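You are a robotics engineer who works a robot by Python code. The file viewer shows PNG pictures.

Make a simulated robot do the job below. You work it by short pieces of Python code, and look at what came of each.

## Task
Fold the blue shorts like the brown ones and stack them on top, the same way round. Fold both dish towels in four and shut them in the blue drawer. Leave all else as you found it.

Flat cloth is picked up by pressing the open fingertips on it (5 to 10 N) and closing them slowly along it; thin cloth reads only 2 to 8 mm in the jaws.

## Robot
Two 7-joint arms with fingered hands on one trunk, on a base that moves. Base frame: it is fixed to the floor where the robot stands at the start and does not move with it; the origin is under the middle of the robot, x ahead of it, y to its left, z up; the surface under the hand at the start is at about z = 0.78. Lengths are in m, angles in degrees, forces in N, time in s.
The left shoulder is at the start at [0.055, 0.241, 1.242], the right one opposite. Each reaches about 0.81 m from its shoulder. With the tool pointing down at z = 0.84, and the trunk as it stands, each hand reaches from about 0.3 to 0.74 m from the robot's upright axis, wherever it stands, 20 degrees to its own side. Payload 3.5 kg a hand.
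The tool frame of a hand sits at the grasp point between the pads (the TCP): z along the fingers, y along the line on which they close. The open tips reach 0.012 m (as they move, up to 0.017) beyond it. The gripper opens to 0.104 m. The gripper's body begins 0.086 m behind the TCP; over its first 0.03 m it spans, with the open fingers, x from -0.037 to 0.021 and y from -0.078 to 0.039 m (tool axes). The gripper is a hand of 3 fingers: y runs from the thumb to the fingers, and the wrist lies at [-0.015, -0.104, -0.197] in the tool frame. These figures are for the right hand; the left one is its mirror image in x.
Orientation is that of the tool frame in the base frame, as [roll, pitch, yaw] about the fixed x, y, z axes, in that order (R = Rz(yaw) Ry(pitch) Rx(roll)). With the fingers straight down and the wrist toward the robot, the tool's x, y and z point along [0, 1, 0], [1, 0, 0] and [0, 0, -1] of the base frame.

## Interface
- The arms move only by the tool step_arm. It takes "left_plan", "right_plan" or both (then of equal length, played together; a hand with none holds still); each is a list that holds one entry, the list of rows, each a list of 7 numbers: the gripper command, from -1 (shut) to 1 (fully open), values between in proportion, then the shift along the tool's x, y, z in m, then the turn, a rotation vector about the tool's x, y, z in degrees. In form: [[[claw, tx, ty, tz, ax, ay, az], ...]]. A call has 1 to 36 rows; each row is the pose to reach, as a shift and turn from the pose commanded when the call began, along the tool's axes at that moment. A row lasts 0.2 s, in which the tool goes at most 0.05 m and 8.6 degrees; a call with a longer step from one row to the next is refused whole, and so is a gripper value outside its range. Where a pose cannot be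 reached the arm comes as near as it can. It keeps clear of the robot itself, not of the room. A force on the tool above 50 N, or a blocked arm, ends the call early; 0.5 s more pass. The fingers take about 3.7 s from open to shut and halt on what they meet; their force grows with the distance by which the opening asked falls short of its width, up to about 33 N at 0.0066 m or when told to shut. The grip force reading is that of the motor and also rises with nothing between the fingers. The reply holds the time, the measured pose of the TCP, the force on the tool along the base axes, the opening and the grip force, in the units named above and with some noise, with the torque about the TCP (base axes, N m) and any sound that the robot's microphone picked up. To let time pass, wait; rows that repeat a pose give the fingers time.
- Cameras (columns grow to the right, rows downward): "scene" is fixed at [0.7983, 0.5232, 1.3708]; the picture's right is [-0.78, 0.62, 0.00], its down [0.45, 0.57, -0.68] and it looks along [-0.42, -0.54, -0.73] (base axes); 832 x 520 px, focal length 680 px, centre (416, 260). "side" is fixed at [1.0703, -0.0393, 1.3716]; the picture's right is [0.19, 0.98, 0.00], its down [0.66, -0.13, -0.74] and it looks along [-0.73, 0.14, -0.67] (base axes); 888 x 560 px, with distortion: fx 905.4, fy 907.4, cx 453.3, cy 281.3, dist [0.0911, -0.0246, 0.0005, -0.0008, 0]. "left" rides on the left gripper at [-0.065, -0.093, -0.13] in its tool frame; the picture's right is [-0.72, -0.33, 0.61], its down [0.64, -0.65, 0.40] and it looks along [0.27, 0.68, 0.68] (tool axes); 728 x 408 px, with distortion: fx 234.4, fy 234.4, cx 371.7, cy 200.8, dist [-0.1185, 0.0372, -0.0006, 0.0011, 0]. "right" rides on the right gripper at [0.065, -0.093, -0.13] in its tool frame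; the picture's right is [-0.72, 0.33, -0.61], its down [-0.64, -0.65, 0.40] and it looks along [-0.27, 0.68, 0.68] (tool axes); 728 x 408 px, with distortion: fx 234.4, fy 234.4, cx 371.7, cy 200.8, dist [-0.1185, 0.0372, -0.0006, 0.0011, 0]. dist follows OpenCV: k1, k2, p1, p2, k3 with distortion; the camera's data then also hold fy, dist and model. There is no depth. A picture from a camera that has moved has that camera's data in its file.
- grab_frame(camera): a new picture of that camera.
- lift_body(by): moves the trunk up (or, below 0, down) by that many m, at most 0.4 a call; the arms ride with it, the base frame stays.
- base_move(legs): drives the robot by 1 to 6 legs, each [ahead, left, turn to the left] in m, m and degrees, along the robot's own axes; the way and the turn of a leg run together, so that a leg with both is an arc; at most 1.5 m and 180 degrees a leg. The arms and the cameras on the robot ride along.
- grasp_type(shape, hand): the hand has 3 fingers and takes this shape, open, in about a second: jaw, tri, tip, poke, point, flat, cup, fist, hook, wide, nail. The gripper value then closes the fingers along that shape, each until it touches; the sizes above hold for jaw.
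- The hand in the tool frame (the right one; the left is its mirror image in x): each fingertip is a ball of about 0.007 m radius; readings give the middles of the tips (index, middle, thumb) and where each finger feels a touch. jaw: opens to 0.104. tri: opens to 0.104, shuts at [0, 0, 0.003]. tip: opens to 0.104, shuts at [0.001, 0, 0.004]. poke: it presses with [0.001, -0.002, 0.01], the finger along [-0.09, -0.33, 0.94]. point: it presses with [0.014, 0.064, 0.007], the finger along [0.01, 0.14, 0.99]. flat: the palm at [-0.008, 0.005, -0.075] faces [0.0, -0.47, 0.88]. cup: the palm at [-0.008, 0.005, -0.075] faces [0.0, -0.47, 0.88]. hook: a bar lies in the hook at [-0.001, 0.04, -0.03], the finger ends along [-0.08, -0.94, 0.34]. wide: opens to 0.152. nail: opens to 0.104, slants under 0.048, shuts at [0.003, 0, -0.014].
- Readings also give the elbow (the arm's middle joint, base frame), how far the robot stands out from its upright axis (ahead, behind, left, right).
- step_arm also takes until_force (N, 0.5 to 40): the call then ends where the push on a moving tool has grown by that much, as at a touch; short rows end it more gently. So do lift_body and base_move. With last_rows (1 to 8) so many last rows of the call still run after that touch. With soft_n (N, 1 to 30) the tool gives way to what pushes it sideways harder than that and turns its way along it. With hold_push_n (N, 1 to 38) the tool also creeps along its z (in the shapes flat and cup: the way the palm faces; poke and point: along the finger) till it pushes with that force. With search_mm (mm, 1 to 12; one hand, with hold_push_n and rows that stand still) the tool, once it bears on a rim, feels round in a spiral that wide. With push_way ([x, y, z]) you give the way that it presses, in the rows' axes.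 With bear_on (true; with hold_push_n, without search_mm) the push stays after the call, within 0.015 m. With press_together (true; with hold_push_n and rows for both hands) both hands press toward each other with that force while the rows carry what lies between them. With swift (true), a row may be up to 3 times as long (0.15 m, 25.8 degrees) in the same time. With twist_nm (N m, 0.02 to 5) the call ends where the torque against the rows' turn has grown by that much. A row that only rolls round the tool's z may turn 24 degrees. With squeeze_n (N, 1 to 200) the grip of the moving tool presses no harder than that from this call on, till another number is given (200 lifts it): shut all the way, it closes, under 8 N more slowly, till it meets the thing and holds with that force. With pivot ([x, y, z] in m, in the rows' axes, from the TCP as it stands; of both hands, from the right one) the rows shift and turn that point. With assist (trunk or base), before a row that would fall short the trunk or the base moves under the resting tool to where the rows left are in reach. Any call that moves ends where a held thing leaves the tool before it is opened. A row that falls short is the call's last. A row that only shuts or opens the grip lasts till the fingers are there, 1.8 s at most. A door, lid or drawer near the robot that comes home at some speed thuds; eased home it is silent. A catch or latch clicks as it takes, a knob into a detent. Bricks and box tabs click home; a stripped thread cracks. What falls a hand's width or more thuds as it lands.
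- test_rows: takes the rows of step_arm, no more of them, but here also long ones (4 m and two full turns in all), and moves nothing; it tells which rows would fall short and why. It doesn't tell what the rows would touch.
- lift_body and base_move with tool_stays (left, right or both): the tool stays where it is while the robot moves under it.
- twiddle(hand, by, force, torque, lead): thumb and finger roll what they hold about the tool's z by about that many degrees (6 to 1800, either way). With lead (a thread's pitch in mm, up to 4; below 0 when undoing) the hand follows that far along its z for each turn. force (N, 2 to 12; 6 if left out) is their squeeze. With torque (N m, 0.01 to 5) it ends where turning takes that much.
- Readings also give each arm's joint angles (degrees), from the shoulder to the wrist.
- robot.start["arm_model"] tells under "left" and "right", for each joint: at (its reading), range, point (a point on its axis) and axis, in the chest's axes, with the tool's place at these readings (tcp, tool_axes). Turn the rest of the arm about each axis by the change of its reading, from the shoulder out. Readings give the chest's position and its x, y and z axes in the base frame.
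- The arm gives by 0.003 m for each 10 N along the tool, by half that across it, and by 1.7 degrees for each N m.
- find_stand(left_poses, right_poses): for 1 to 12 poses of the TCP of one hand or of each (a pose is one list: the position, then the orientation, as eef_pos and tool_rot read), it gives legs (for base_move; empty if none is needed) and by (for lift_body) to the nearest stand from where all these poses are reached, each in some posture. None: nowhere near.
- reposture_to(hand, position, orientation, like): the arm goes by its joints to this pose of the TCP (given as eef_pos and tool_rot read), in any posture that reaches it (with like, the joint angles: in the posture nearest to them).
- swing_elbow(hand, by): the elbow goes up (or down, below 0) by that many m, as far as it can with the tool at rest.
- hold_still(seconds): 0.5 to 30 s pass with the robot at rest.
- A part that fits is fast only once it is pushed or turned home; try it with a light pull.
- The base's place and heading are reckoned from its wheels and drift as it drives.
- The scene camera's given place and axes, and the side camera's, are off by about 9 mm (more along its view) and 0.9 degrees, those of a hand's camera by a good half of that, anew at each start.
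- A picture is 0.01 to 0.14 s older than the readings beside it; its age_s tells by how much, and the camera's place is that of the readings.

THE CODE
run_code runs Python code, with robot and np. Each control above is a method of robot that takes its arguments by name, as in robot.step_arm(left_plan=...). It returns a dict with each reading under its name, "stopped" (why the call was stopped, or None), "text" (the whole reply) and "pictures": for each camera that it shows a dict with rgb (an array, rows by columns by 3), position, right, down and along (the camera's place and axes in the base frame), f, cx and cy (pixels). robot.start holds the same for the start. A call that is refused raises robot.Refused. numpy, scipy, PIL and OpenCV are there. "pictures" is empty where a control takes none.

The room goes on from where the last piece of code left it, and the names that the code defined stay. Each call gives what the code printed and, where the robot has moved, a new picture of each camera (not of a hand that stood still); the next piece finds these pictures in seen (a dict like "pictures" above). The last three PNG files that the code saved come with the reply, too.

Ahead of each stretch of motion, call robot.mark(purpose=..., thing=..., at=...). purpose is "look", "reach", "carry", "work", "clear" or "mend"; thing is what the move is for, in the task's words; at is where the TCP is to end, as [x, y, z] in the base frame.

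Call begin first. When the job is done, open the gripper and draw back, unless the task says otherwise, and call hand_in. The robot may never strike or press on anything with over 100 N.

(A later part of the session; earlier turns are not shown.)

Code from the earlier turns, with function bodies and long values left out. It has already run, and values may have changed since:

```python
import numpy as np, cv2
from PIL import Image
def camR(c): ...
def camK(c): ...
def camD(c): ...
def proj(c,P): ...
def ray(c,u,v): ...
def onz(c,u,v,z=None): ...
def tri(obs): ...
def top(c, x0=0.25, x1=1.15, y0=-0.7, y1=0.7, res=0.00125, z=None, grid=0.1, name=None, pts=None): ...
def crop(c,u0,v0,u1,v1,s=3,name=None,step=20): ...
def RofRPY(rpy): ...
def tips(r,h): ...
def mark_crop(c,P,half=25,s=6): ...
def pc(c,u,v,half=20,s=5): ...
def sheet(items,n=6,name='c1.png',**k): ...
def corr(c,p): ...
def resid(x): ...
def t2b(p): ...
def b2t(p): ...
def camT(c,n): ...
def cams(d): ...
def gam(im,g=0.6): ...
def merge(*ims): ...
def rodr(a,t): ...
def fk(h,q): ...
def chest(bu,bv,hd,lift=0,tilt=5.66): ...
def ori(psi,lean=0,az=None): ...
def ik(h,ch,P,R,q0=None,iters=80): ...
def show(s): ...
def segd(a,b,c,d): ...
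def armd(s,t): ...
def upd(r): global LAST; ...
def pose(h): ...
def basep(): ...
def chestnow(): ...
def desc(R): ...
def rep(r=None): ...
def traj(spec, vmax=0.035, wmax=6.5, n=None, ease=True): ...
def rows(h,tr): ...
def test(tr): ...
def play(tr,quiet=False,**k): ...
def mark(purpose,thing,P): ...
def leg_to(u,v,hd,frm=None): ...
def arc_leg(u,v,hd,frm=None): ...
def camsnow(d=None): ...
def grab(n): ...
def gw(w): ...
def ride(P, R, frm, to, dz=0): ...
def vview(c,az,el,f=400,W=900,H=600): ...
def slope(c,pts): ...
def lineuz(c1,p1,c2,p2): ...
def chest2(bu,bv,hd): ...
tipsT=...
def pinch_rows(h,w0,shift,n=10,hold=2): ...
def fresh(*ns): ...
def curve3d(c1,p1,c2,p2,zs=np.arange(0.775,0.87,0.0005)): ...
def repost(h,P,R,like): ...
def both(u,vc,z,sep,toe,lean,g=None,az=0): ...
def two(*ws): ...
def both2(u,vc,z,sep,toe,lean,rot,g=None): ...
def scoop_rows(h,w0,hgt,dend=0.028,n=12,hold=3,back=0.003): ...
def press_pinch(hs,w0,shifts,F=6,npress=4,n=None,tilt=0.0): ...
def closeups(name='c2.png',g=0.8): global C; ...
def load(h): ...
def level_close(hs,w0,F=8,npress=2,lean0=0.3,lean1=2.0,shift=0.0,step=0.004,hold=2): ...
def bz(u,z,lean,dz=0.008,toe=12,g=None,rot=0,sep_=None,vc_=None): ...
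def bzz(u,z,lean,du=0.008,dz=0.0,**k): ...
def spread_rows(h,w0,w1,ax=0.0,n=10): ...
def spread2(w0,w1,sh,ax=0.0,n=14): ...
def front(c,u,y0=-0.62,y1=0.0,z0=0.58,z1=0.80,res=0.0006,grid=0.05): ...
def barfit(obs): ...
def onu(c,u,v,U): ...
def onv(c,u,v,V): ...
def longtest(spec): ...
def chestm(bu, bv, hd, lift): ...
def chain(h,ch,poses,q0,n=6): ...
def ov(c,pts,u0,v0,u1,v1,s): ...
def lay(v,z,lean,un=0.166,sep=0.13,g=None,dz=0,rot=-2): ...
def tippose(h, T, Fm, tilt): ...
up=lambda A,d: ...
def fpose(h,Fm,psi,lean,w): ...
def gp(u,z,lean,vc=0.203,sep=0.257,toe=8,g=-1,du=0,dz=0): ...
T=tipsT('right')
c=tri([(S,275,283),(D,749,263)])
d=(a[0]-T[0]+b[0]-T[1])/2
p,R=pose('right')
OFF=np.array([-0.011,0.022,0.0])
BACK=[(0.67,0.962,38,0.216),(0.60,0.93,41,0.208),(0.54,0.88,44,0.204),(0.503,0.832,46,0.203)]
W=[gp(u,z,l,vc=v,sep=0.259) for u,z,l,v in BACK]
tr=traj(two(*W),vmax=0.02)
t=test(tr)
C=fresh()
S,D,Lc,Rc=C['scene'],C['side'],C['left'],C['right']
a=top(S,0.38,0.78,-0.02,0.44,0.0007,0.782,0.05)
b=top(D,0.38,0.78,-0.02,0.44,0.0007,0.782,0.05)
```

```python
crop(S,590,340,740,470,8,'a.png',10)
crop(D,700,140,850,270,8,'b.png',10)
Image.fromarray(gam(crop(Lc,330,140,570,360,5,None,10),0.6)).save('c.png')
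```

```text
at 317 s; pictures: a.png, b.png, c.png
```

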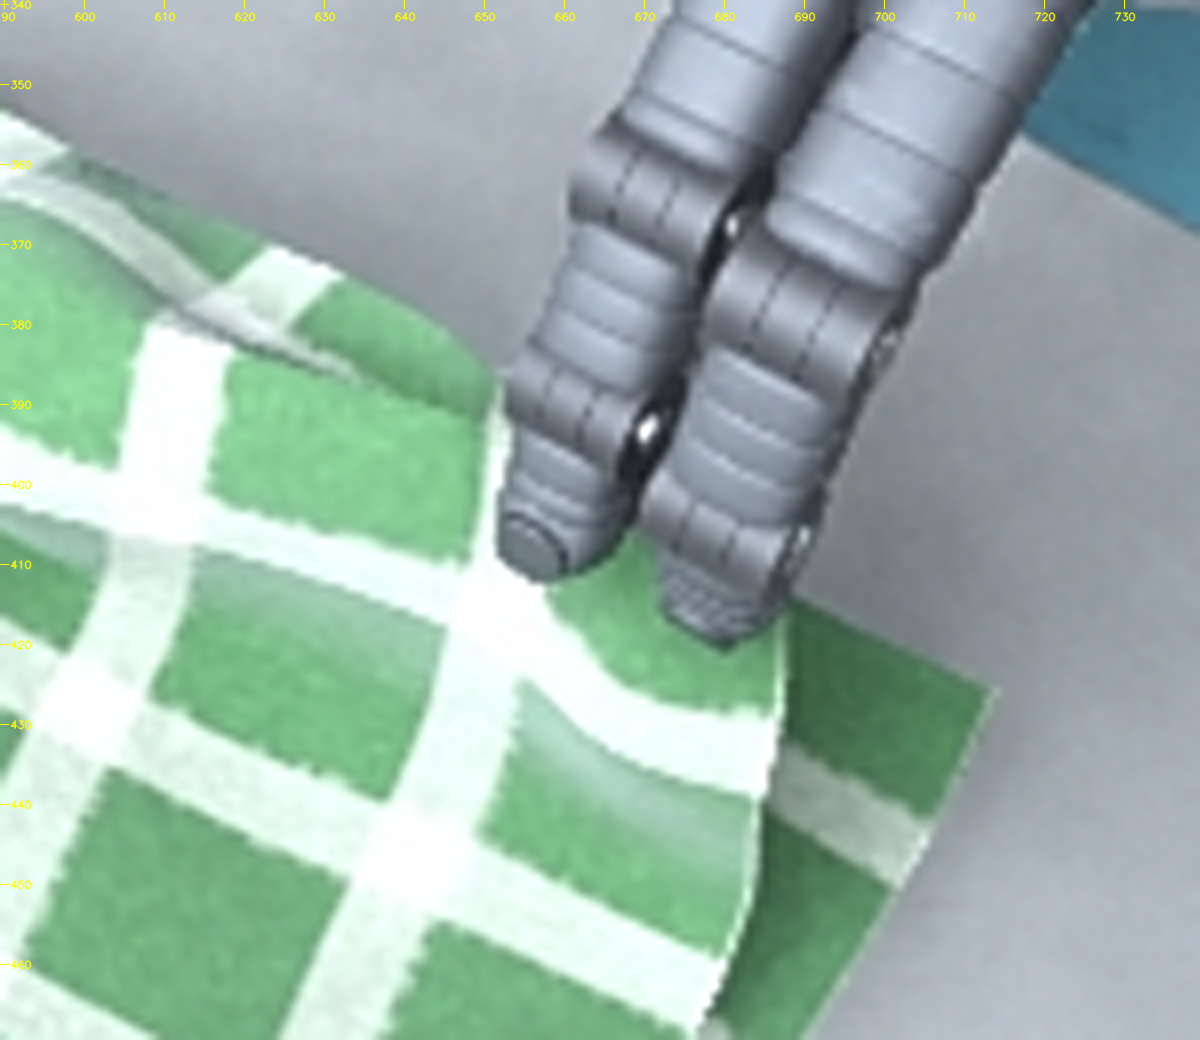

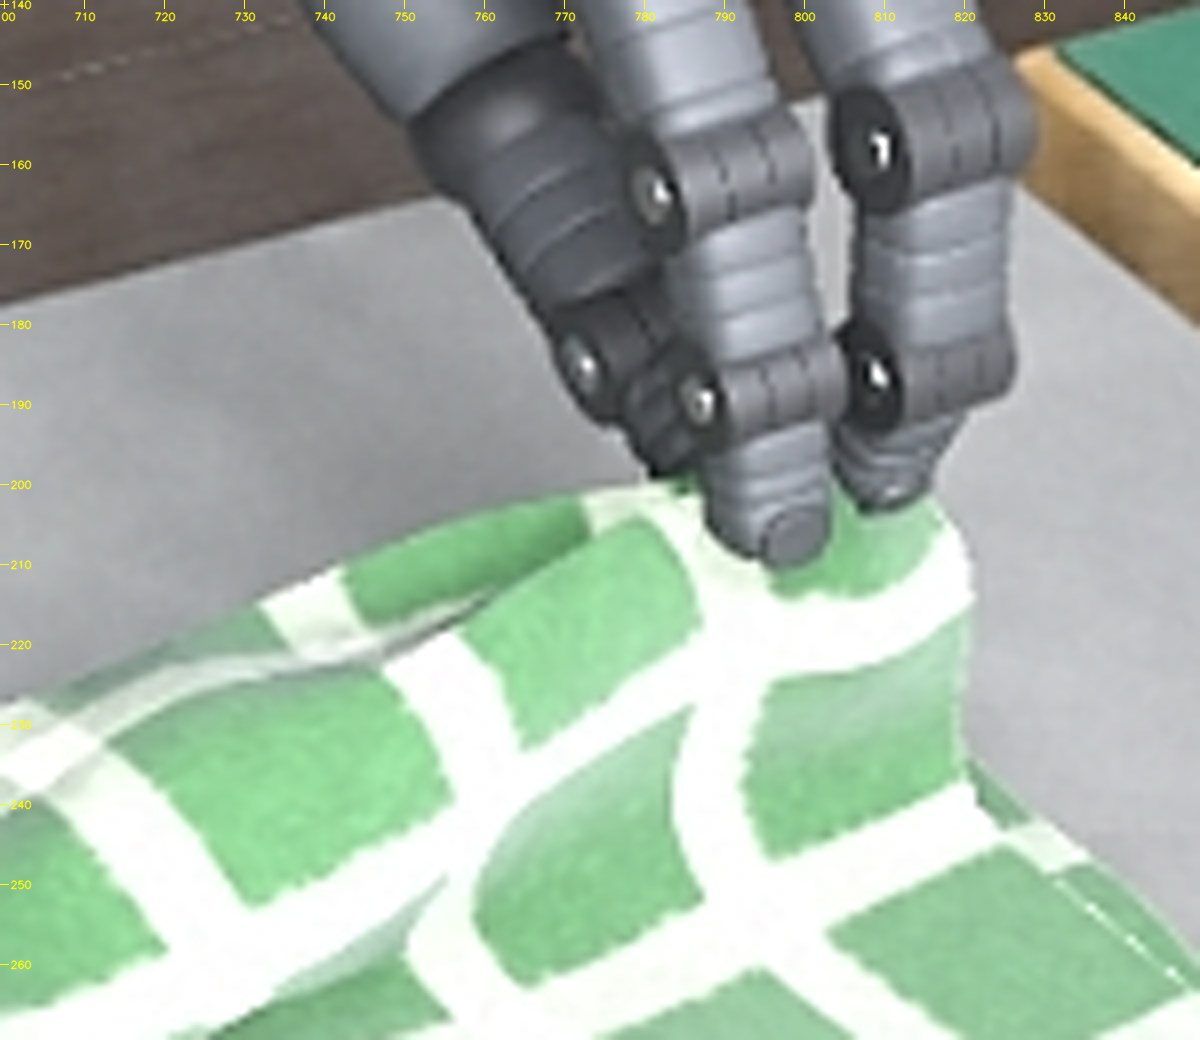

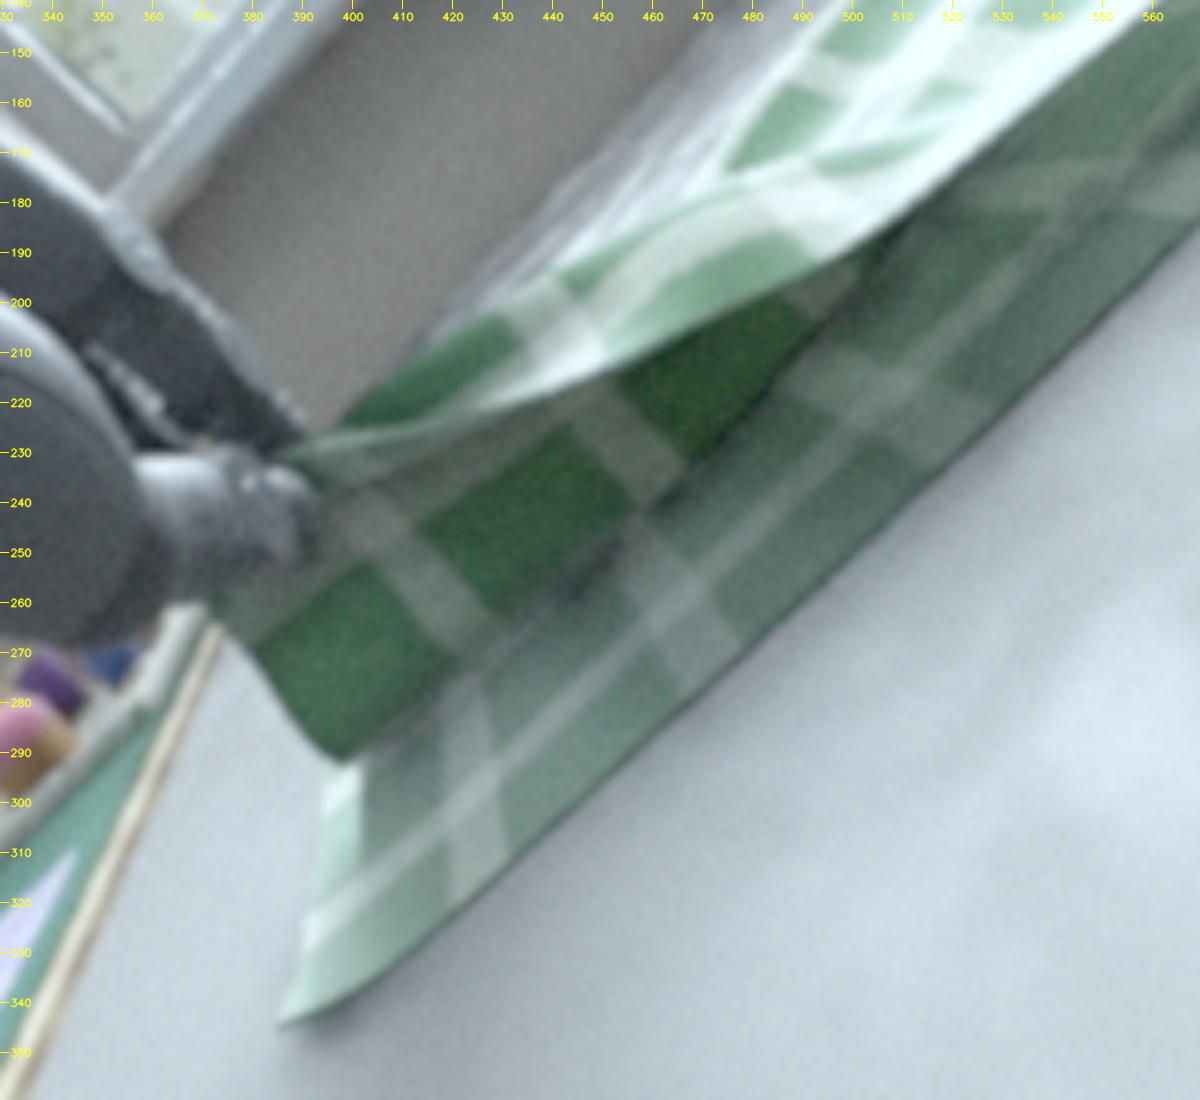

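```python
RLf=ori(-8,46,0); RRf=ori(8,46,0)
PLf=np.array([0.474,0.3345,0.806]); PRf=np.array([0.482,0.0745,0.806])
def rel(P,R):
    y=R[:,1]; out=[]
    for w in (0.008,0.015,0.021,0.027,0.032):
        out.append((P+y*(w/2)*0.8,R,gw(w)))
    return out
tr=traj({'left':[(PLf,RLf,-1)],'right':[(PRf,RRf,-1)]},vmax=0.012)
tr={'left':tr['left']+rel(PLf,RLf),'right':tr['right']+rel(PRf,RRf)}
full={h:t+[(t[-1][0]+[-0.02*k,0,0.003*k],t[-1][1],gw(0.035)) for k in (1,2,3)] for h,t in tr.items()}
t=test(full)
if 'every row' in t['text']:
    r=play(tr)
    C=fresh(); S,D,Lc,Rc=C['scene'],C['side'],C['left'],C['right']
    crop(S,620,340,770,470,7,'a.png',10)
    Image.fromarray(gam(np.hstack([crop(Lc,330,160,490,320,4,None,10),crop(Rc,260,160,420,320,4,None,10)]),0.6)).save('c.png')
```

```text
13 rows: every row is in reach
left fingertips at the last pose, as now bent (base frame): [[0.377, 0.385, 0.83], [0.37, 0.402, 0.831], [0.365, 0.39, 0.823]]
right fingertips at the last pose, as now bent (base frame): [[0.429, 0.153, 0.829], [0.434, 0.135, 0.83], [0.42, 0.144, 0.822]]
stopped: None | clock 320.4
  left joints allow a turn about the tool's z of : [120.0, -40.0]
  right joints allow a turn about the tool's z of : [40.0, -120.0]
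  left [0.4824, 0.3333, 0.8158] (np.float64(-7.9), np.float64(46.2), 0) w 0.0294 g 0.1 F [-0.2, -0.7, -1.4] el [0.06, 0.52, 0.96] q [10, 13, -41, 83, -82, -34, 95]
  right [0.491, 0.0759, 0.8156] (np.float64(8.0), np.float64(46.1), 0) w 0.0312 g 0.0 F [0.1, -0.3, -1.1] el [0.03, -0.06, 0.96] q [5, 12, -26, 84, -89, -19, 97]
  base [-0.043, 0.234, -0.5] chest [-0.011, 0.235, 1.26] tilt 5.1 [-0.354, 0.4]
at 320 s; pictures: scene, right, left, side, a.png, c.png
```

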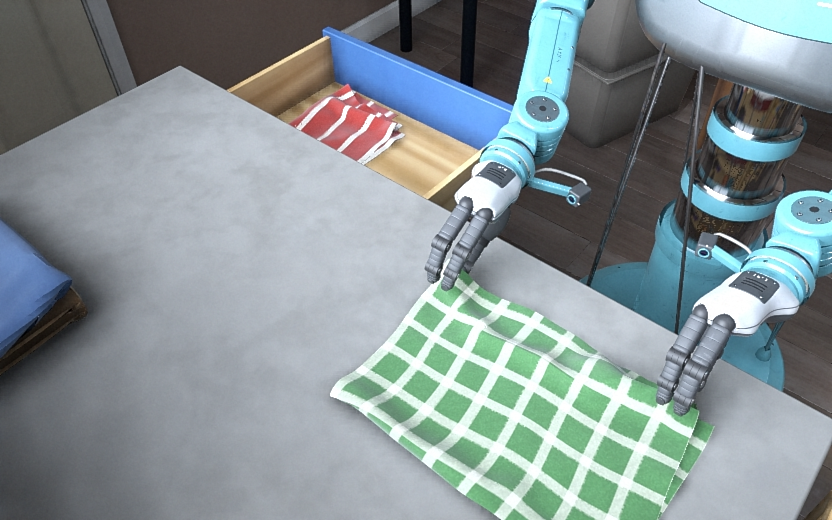

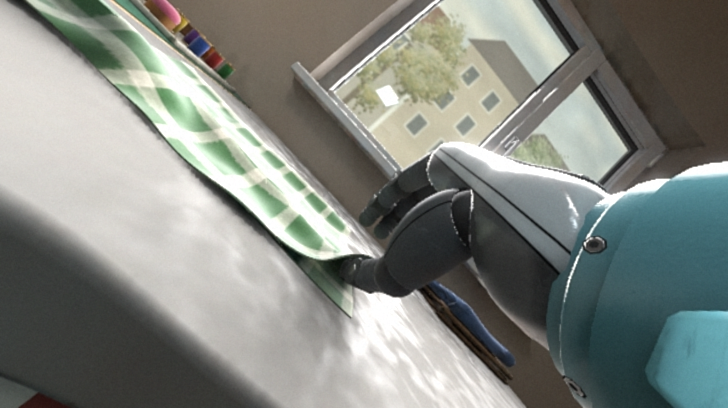

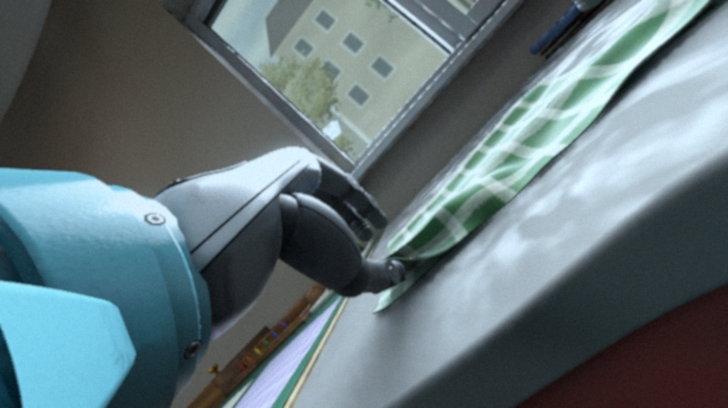

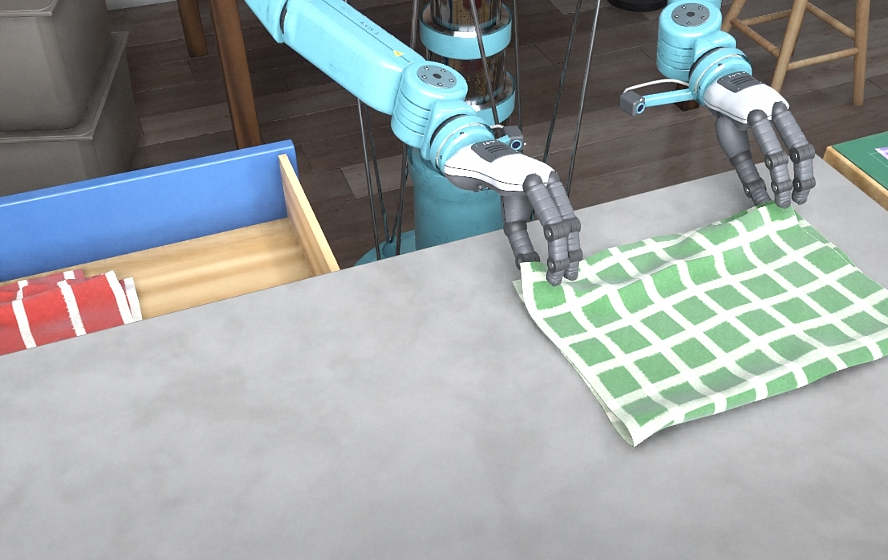

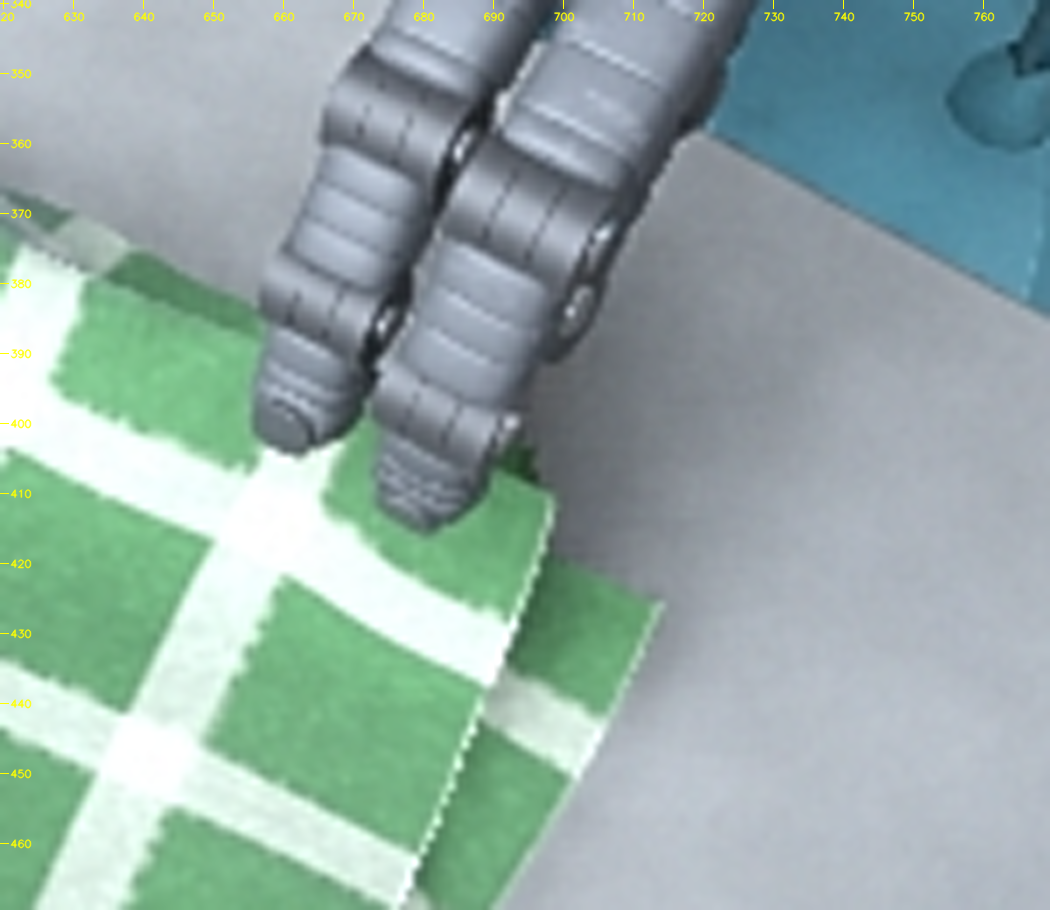

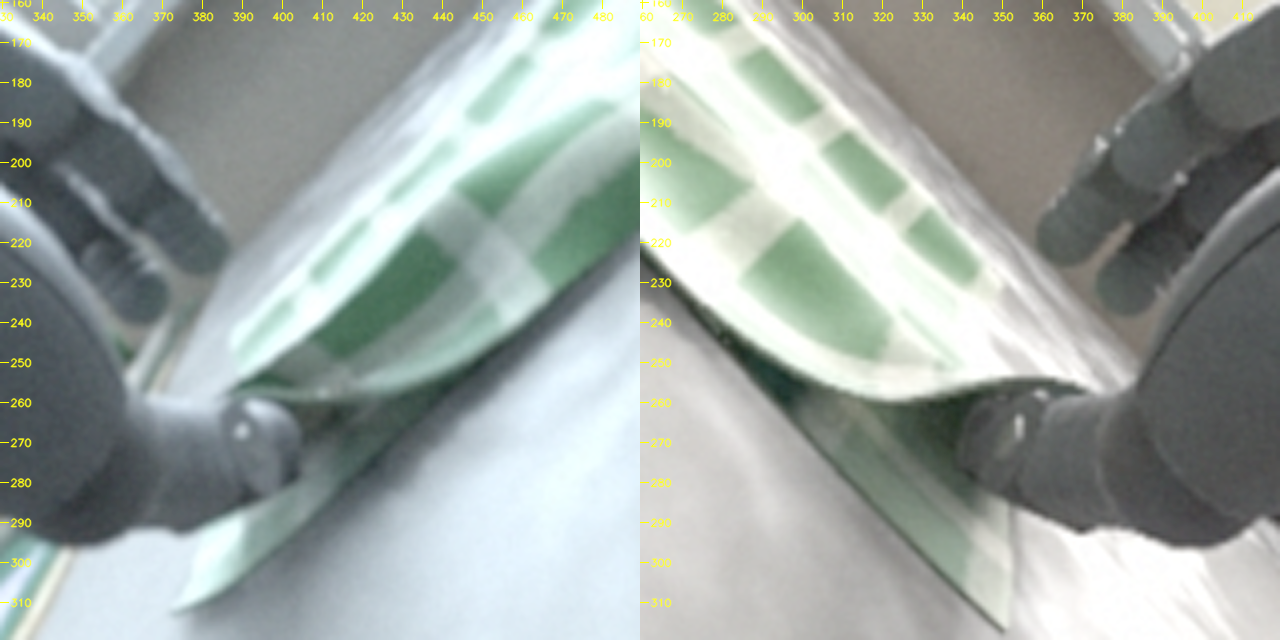

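```python
pl,Rl=pose('left'); pr,Rr=pose('right')
mark('clear','green dish towel',pr+[-0.05,0,0.01])
tr=traj({'left':[(pl+[-0.03,0.002,-0.001],None,gw(0.036)),(pl+[-0.055,0.003,0.008],None,gw(0.04))],'right':[(pr+[-0.03,-0.002,-0.001],None,gw(0.036)),(pr+[-0.055,-0.003,0.008],None,gw(0.04))]},vmax=0.012)
r=play(tr)
C=fresh(); S,D,Lc,Rc=C['scene'],C['side'],C['left'],C['right']
a=top(S,0.38,0.78,-0.02,0.44,0.0007,0.784,0.05); b=top(D,0.38,0.78,-0.02,0.44,0.0007,0.784,0.05)
Image.fromarray(np.hstack([a,b])).save('a.png')
Image.fromarray(gam(np.hstack([crop(Lc,330,100,530,320,3,None,10),crop(Rc,220,100,420,320,3,None,10)]),0.7)).save('c.png')
```

```text
stopped: None | clock 322.0
  left joints allow a turn about the tool's z of : [130.0, -40.0]
  right joints allow a turn about the tool's z of : [40.0, -120.0]
  left [0.4277, 0.3365, 0.8234] (np.float64(-7.9), np.float64(46.2), 0) w 0.0384 g 0.1 F [-0.0, -1.0, -1.0] el [0.01, 0.54, 0.96] q [1, 16, -42, 94, -82, -36, 92]
  right [0.4364, 0.0732, 0.8232] (np.float64(7.9), np.float64(46.1), 0) w 0.039 g 0.1 F [0.5, -0.6, -0.9] el [-0.02, -0.07, 0.96] q [-5, 15, -25, 96, -87, -21, 94]
  base [-0.043, 0.234, -0.5] chest [-0.011, 0.235, 1.26] tilt 5.1 [-0.354, 0.4]
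at 322 s; pictures: scene, right, left, side, a.png, c.png
```

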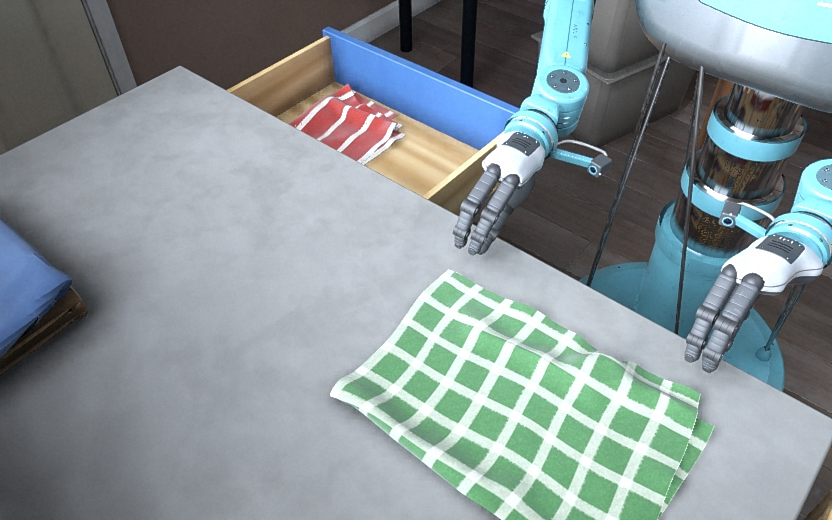

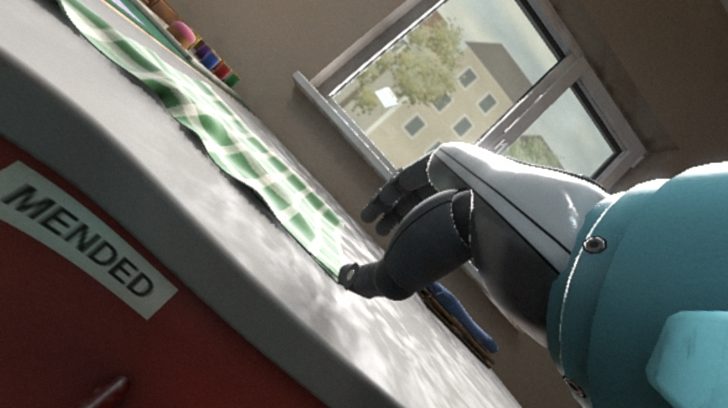

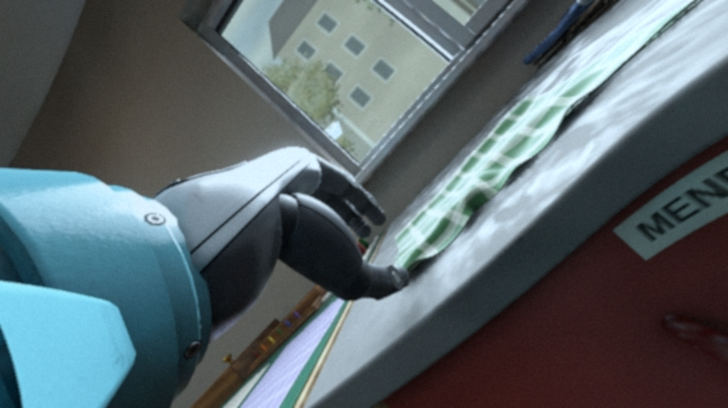

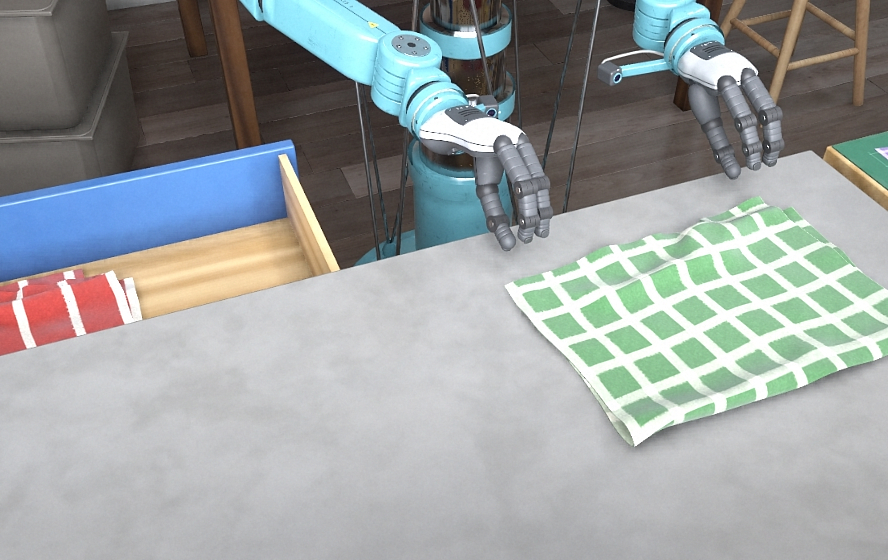

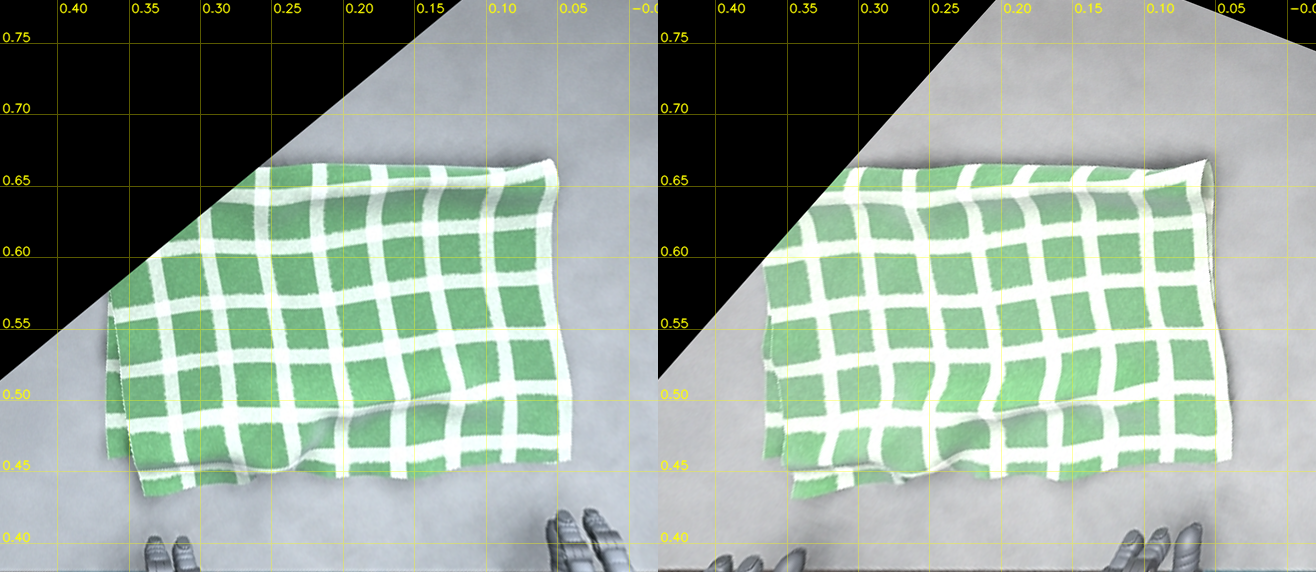

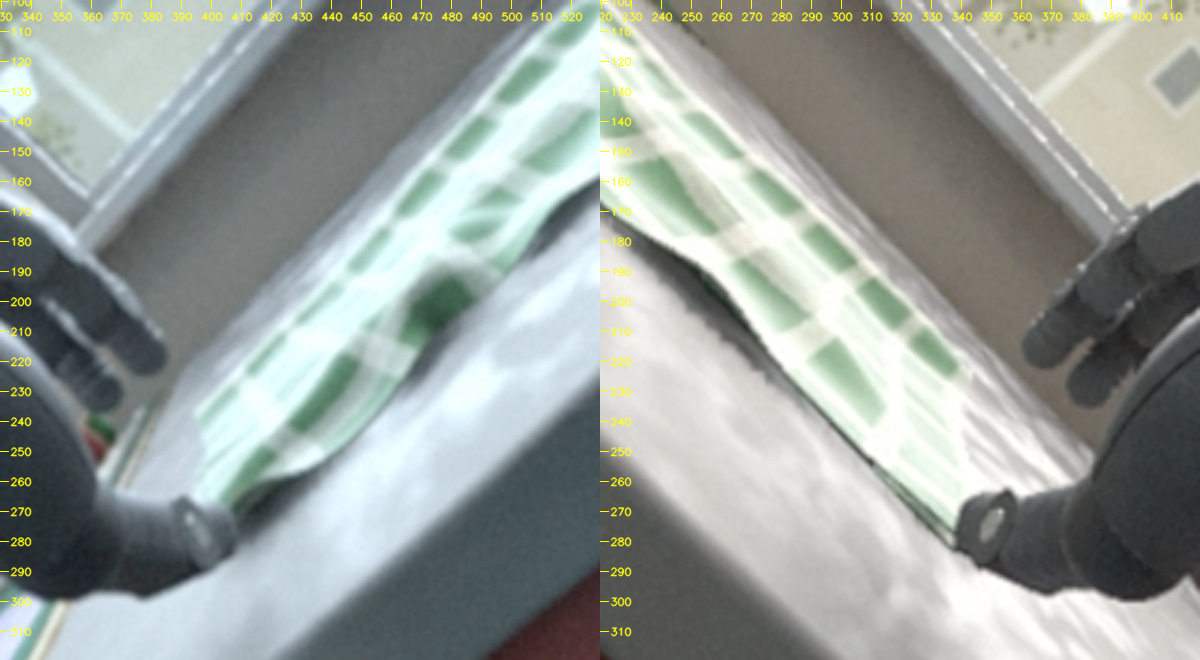

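```python
tr=traj({'left':[((0.42,0.325,0.875),ori(-18,20),gw(0.052)),((0.42,0.30,0.895),ori(-50,5),gw(0.066)),((0.42,0.265,0.89),ori(-84,1.2),gw(0.076))],
         'right':[((0.44,0.085,0.875),ori(18,20),gw(0.052)),((0.475,0.12,0.895),ori(52,5),gw(0.066)),((0.515,0.175,0.89),ori(88,1.2),gw(0.076))]},vmax=0.035,wmax=7.5)
t=test(tr)
if 'every row' in t['text']:
    mark('reach','green dish towel',(0.625,0.218,0.795))
    r=play(tr)
    if not r['stopped']:
        r=upd(robot.lift_body(by=-0.135,tool_stays='both')); rep(r)
    if not r['stopped']:
        r=upd(robot.base_move(legs=[arc_leg(0.025,0.228,0)])); rep(r)
C=fresh(); S,D,Lc,Rc=C['scene'],C['side'],C['left'],C['right']
T=np.vstack([tipsT('left'),tipsT('right')])
Image.fromarray(ov(S,T,420,220,790,400,4)).save('a.png'); Image.fromarray(ov(D,T,590,80,888,300,4)).save('b.png')
a=top(Lc,0.38,0.75,-0.02,0.46,0.0007,0.784,0.05); b=top(Rc,0.38,0.75,-0.02,0.46,0.0007,0.784,0.05)
Image.fromarray(np.hstack([a,b])).save('c.png')
```

```text
17 rows: every row is in reach
left fingertips at the last pose, as now bent (base frame): [[0.377, 0.296, 0.887], [0.393, 0.301, 0.887], [0.366, 0.351, 0.887]]
right fingertips at the last pose, as now bent (base frame): [[0.474, 0.281, 0.887], [0.491, 0.283, 0.887], [0.49, 0.229, 0.887]]
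stopped: None | clock 325.7
  left joints allow a turn about the tool's z of : [90.0, -130.0]
  right joints allow a turn about the tool's z of : [170.0, -10.0]
  left [0.4201, 0.2645, 0.8905] (np.float64(-84.1), np.float64(1.4), -92) w 0.0756 g 0.0 F [-0.6, 0.1, 0.0] el [0.24, 0.58, 1.09] q [56, 26, -65, 87, 77, -60, -36]
  right [0.5141, 0.1753, 0.8902] (np.float64(88.0), np.float64(1.3), 84) w 0.0747 g 0.1 F [-0.0, -0.1, -0.3] el [0.28, -0.06, 1.13] q [67, 14, -66, 50, 93, -66, -66]
  base [-0.043, 0.234, -0.5] chest [-0.011, 0.235, 1.26] tilt 5.1 [-0.354, 0.4]
stopped: None | clock 328.4
  left [0.4202, 0.2648, 0.8913] (np.float64(-84.0), np.float64(1.4), -92) w 0.0756 g 0.1 F [-0.5, -0.1, -0.1] el [0.29, 0.61, 1.0] q [72, 31, -59, 108, 80, -74, -17]
  right [0.5145, 0.1754, 0.8915] (np.float64(87.9), np.float64(1.3), 79) w 0.0747 g 0.0 F [-0.0, 0.3, -0.3] el [0.32, -0.12, 1.03] q [82, 26, -64, 79, 94, -74, -42]
  base [-0.043, 0.234, -0.5] chest [0.03, 0.235, 1.125] tilt 11.6 [-0.219, 0.535]
stopped: None | clock 329.9
  left [0.4865, 0.2628, 0.8906] (np.float64(-83.5), np.float64(1.0), -95) w 0.0756 g 0.0 F [-0.2, -0.2, 0.1] el [0.36, 0.6, 1.0] q [72, 31, -59, 108, 80, -74, -17]
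  right [0.5815, 0.1747, 0.8907] (np.float64(88.4), np.float64(1.3), 80) w 0.0747 g 0.1 F [-0.1, 0.1, -0.4] el [0.39, -0.12, 1.03] q [81, 26, -64, 79, 94, -73, -42]
  base [0.024, 0.229, 0.4] chest [0.097, 0.23, 1.125] tilt 11.6 [-0.219, 0.535]
at 330 s; pictures: scene, right, left, side, a.png, b.png, c.png
```

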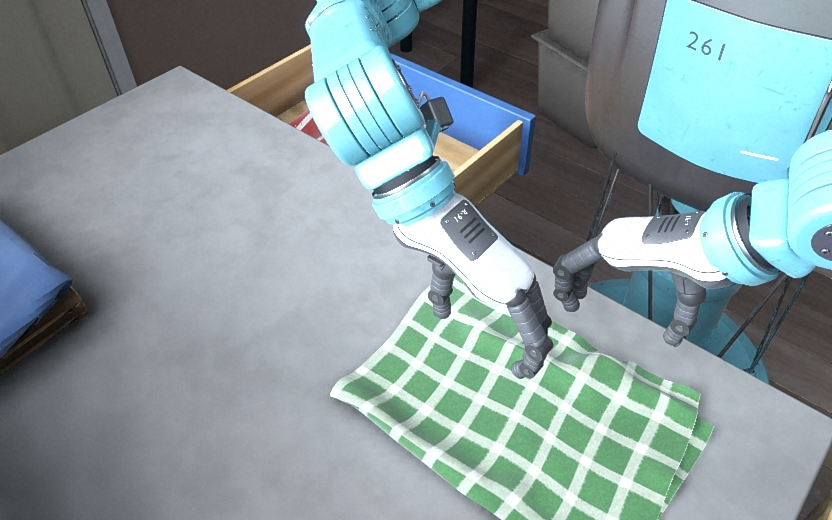

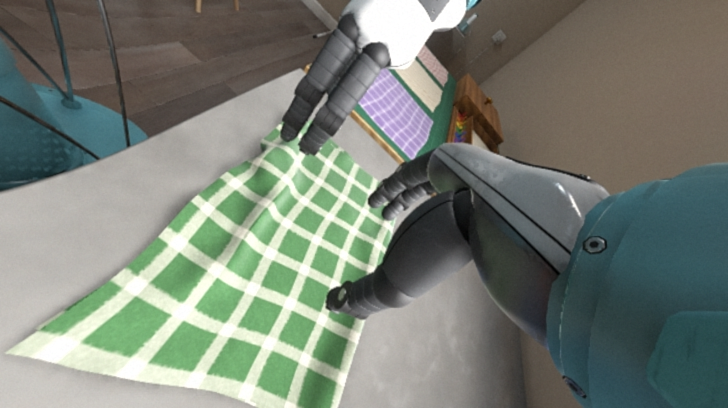

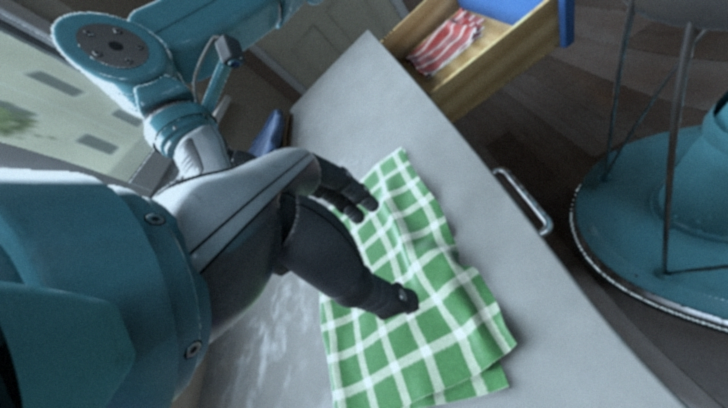

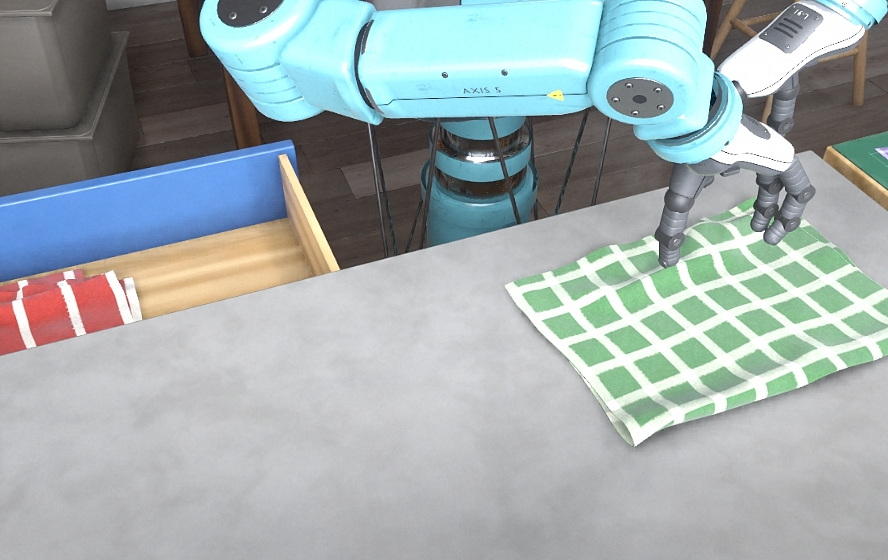

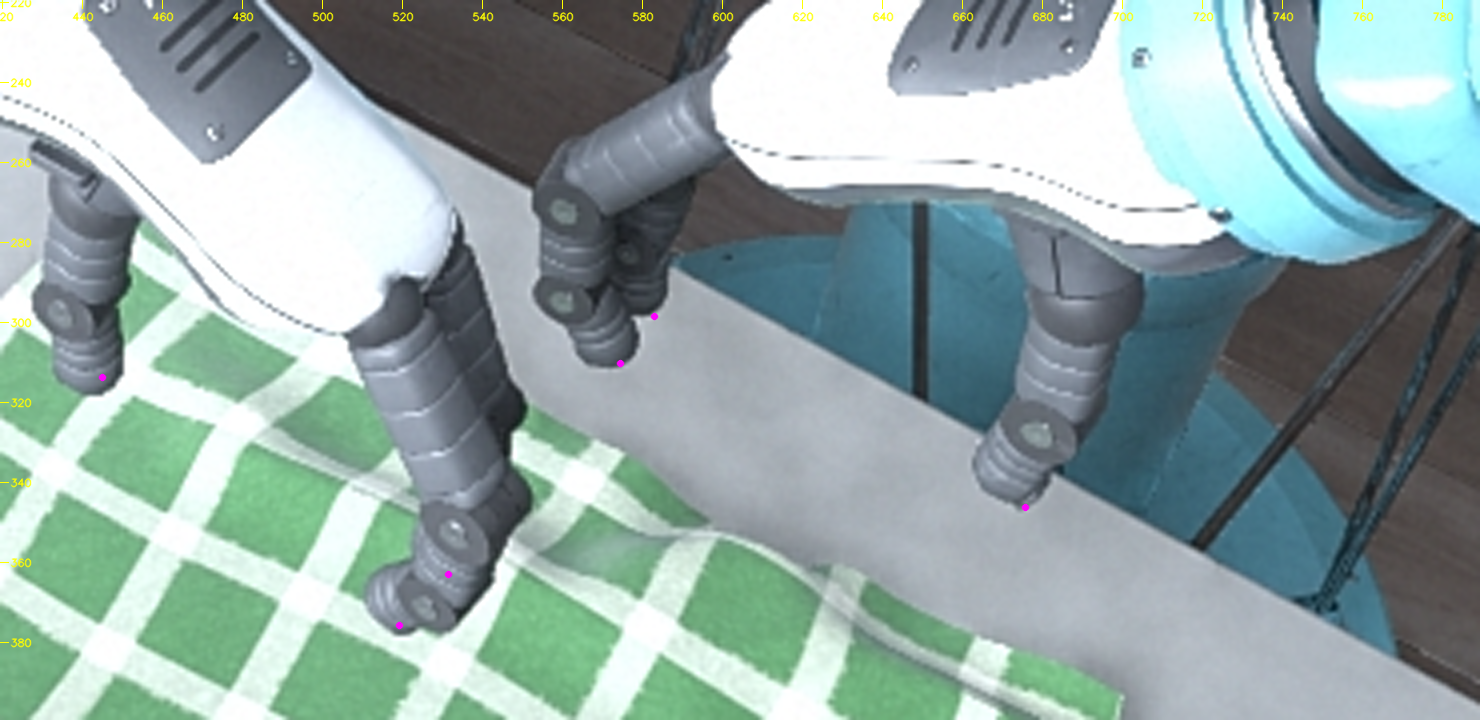

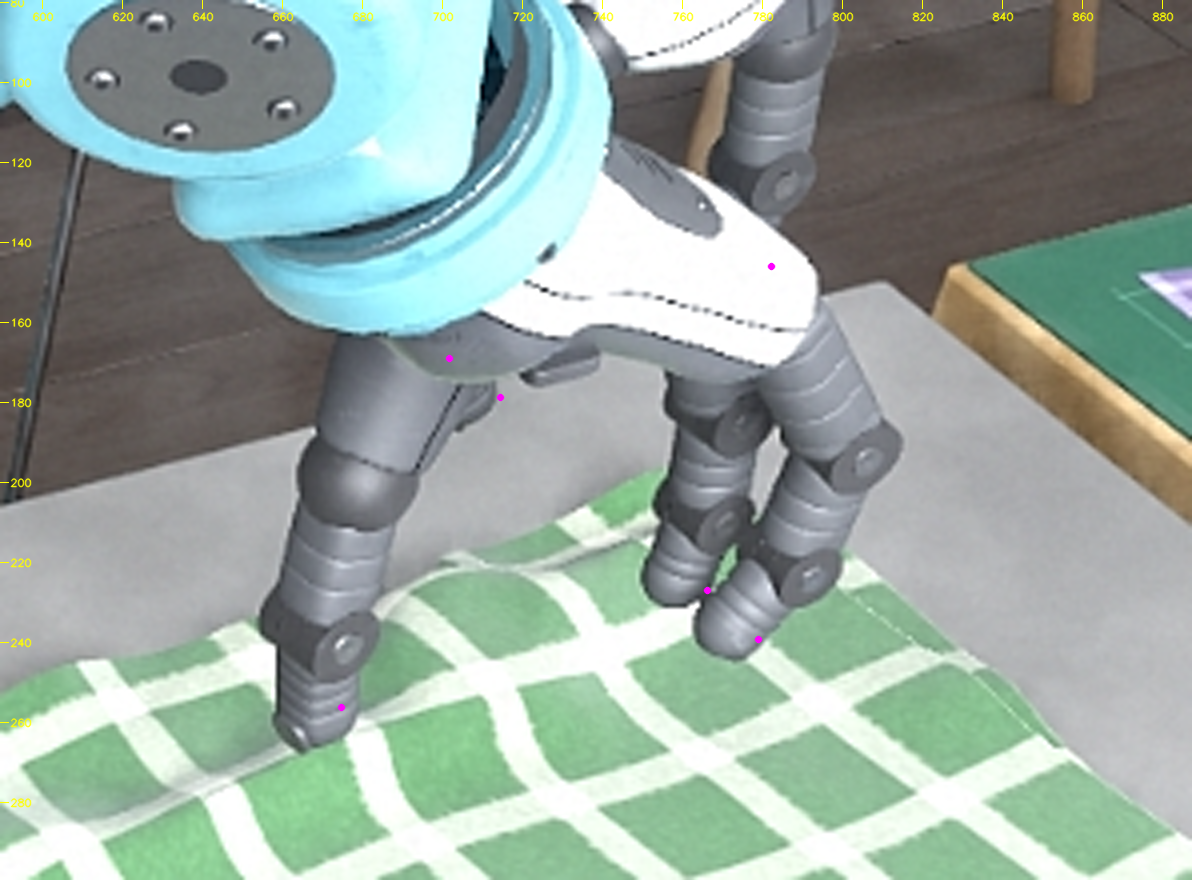

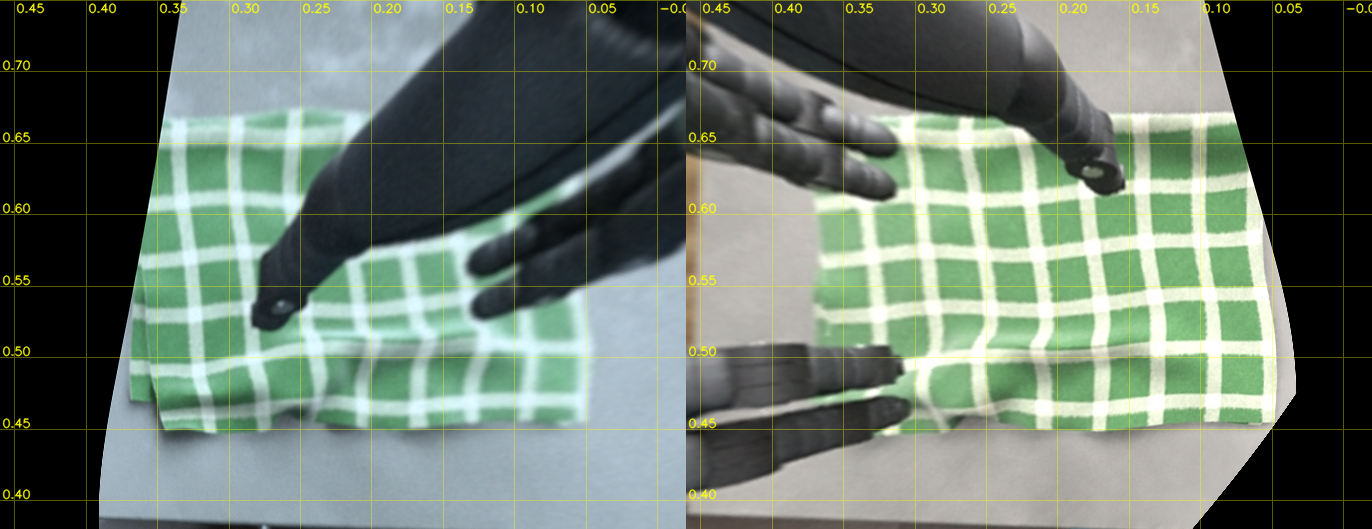

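```python
T=tipsT('right'); d=(tri([(S,441.3,308.5),(D,668.5,257)])[0]-T[2]+tri([(S,518,369),(D,771.5,236)])[0]-T[1])/2; print(d)
OFF=OFF+d*[1,1,0]; print(OFF)
NL=np.array([0.50,0.2125,0.799]); FR_=np.array([0.623,0.218,0.799])
tr=traj({'left':[(NL+[-0.003,0.008,0.04],ori(-87,1.2),gw(0.077)),(NL,ori(-87.5,1.2),None)],'right':[(FR_+[-0.005,-0.008,0.04],ori(92,1.2),gw(0.077)),(FR_,ori(92.5,1.2),None)]},vmax=0.026)
t=test(tr)
if 'every row' in t['text'] and np.abs(d[:2]).max()<0.012:
    r=play(tr)
    if not r['stopped']:
        r=level_close(['left','right'],0.077,F=8,npress=5,lean0=1.2,lean1=3.0)
    closeups()
```

```text
[-0.00276691 -0.0051018   0.00117288]
[-0.01376691  0.0168982   0.        ]
7 rows: every row is in reach
left fingertips at the last pose, as now bent (base frame): [[0.47, 0.249, 0.796], [0.487, 0.254, 0.796], [0.454, 0.338, 0.795]]
right fingertips at the last pose, as now bent (base frame): [[0.566, 0.366, 0.796], [0.584, 0.371, 0.796], [0.595, 0.281, 0.795]]
stopped: None | clock 331.7
  left joints allow a turn about the tool's z of : [100.0, -110.0]
  right joints allow a turn about the tool's z of : [70.0, -10.0]
  left [0.5, 0.2125, 0.7991] (np.float64(-87.4), np.float64(1.3), -96) w 0.0774 g 0.1 F [-0.5, -0.4, 0.4] el [0.36, 0.55, 0.96] q [66, 21, -65, 93, 75, -66, -29]
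  right [0.6236, 0.2177, 0.7982] (np.float64(92.4), np.float64(1.3), 88) w 0.0759 g 0.1 F [-0.1, 0.1, -0.2] el [0.4, -0.03, 1.01] q [79, 7, -64, 46, 92, -70, -65]
  base [0.021, 0.224, 0.4] chest [0.094, 0.225, 1.125] tilt 11.6 [-0.219, 0.535]
stopped: None | clock 341.8
  left_mean force : [2.4, 0.07, 9.39]
  right_mean force : [-0.4, 0.89, 9.38]
  left joints allow a turn about the tool's z of : [120.0, -120.0]
  right joints allow a turn about the tool's z of : [80.0, -10.0]
  left [0.5019, 0.2114, 0.7921] (np.float64(-87.3), np.float64(3.3), -84) w 0.0069 g 33.1 F [2.3, -0.2, 10.0] el [0.35, 0.55, 0.95] q [64, 22, -64, 92, 75, -64, -31]
  right [0.6238, 0.22, 0.7911] (np.float64(92.4), np.float64(3.4), 91) w 0.0081 g 32.4 F [0.3, 1.4, 8.3] el [0.4, -0.02, 1.01] q [77, 6, -63, 43, 93, -69, -68]
  base [0.021, 0.224, 0.4] chest [0.094, 0.225, 1.125] tilt 11.6 [-0.219, 0.535]
left tips tool [[-0.0057, 0.0111, 0.0036], [0.0121, 0.0103, 0.0035], [-0.0024, -0.0047, 0.0014]] ([2.3, 0.8, -10.0], [-0.053, 0.052, -0.067], 'cop y 0.005 x 0.005')
right tips tool [[0.0055, 0.0102, 0.0023], [-0.0117, 0.0097, 0.0038], [0.0011, -0.0037, 0.0005]] ([-0.4, 1.8, -8.2], [-0.082, -0.003, 0.05], 'cop y 0.010 x -0.000')
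at 342 s; pictures: scene, right, left, side, c2.png
```

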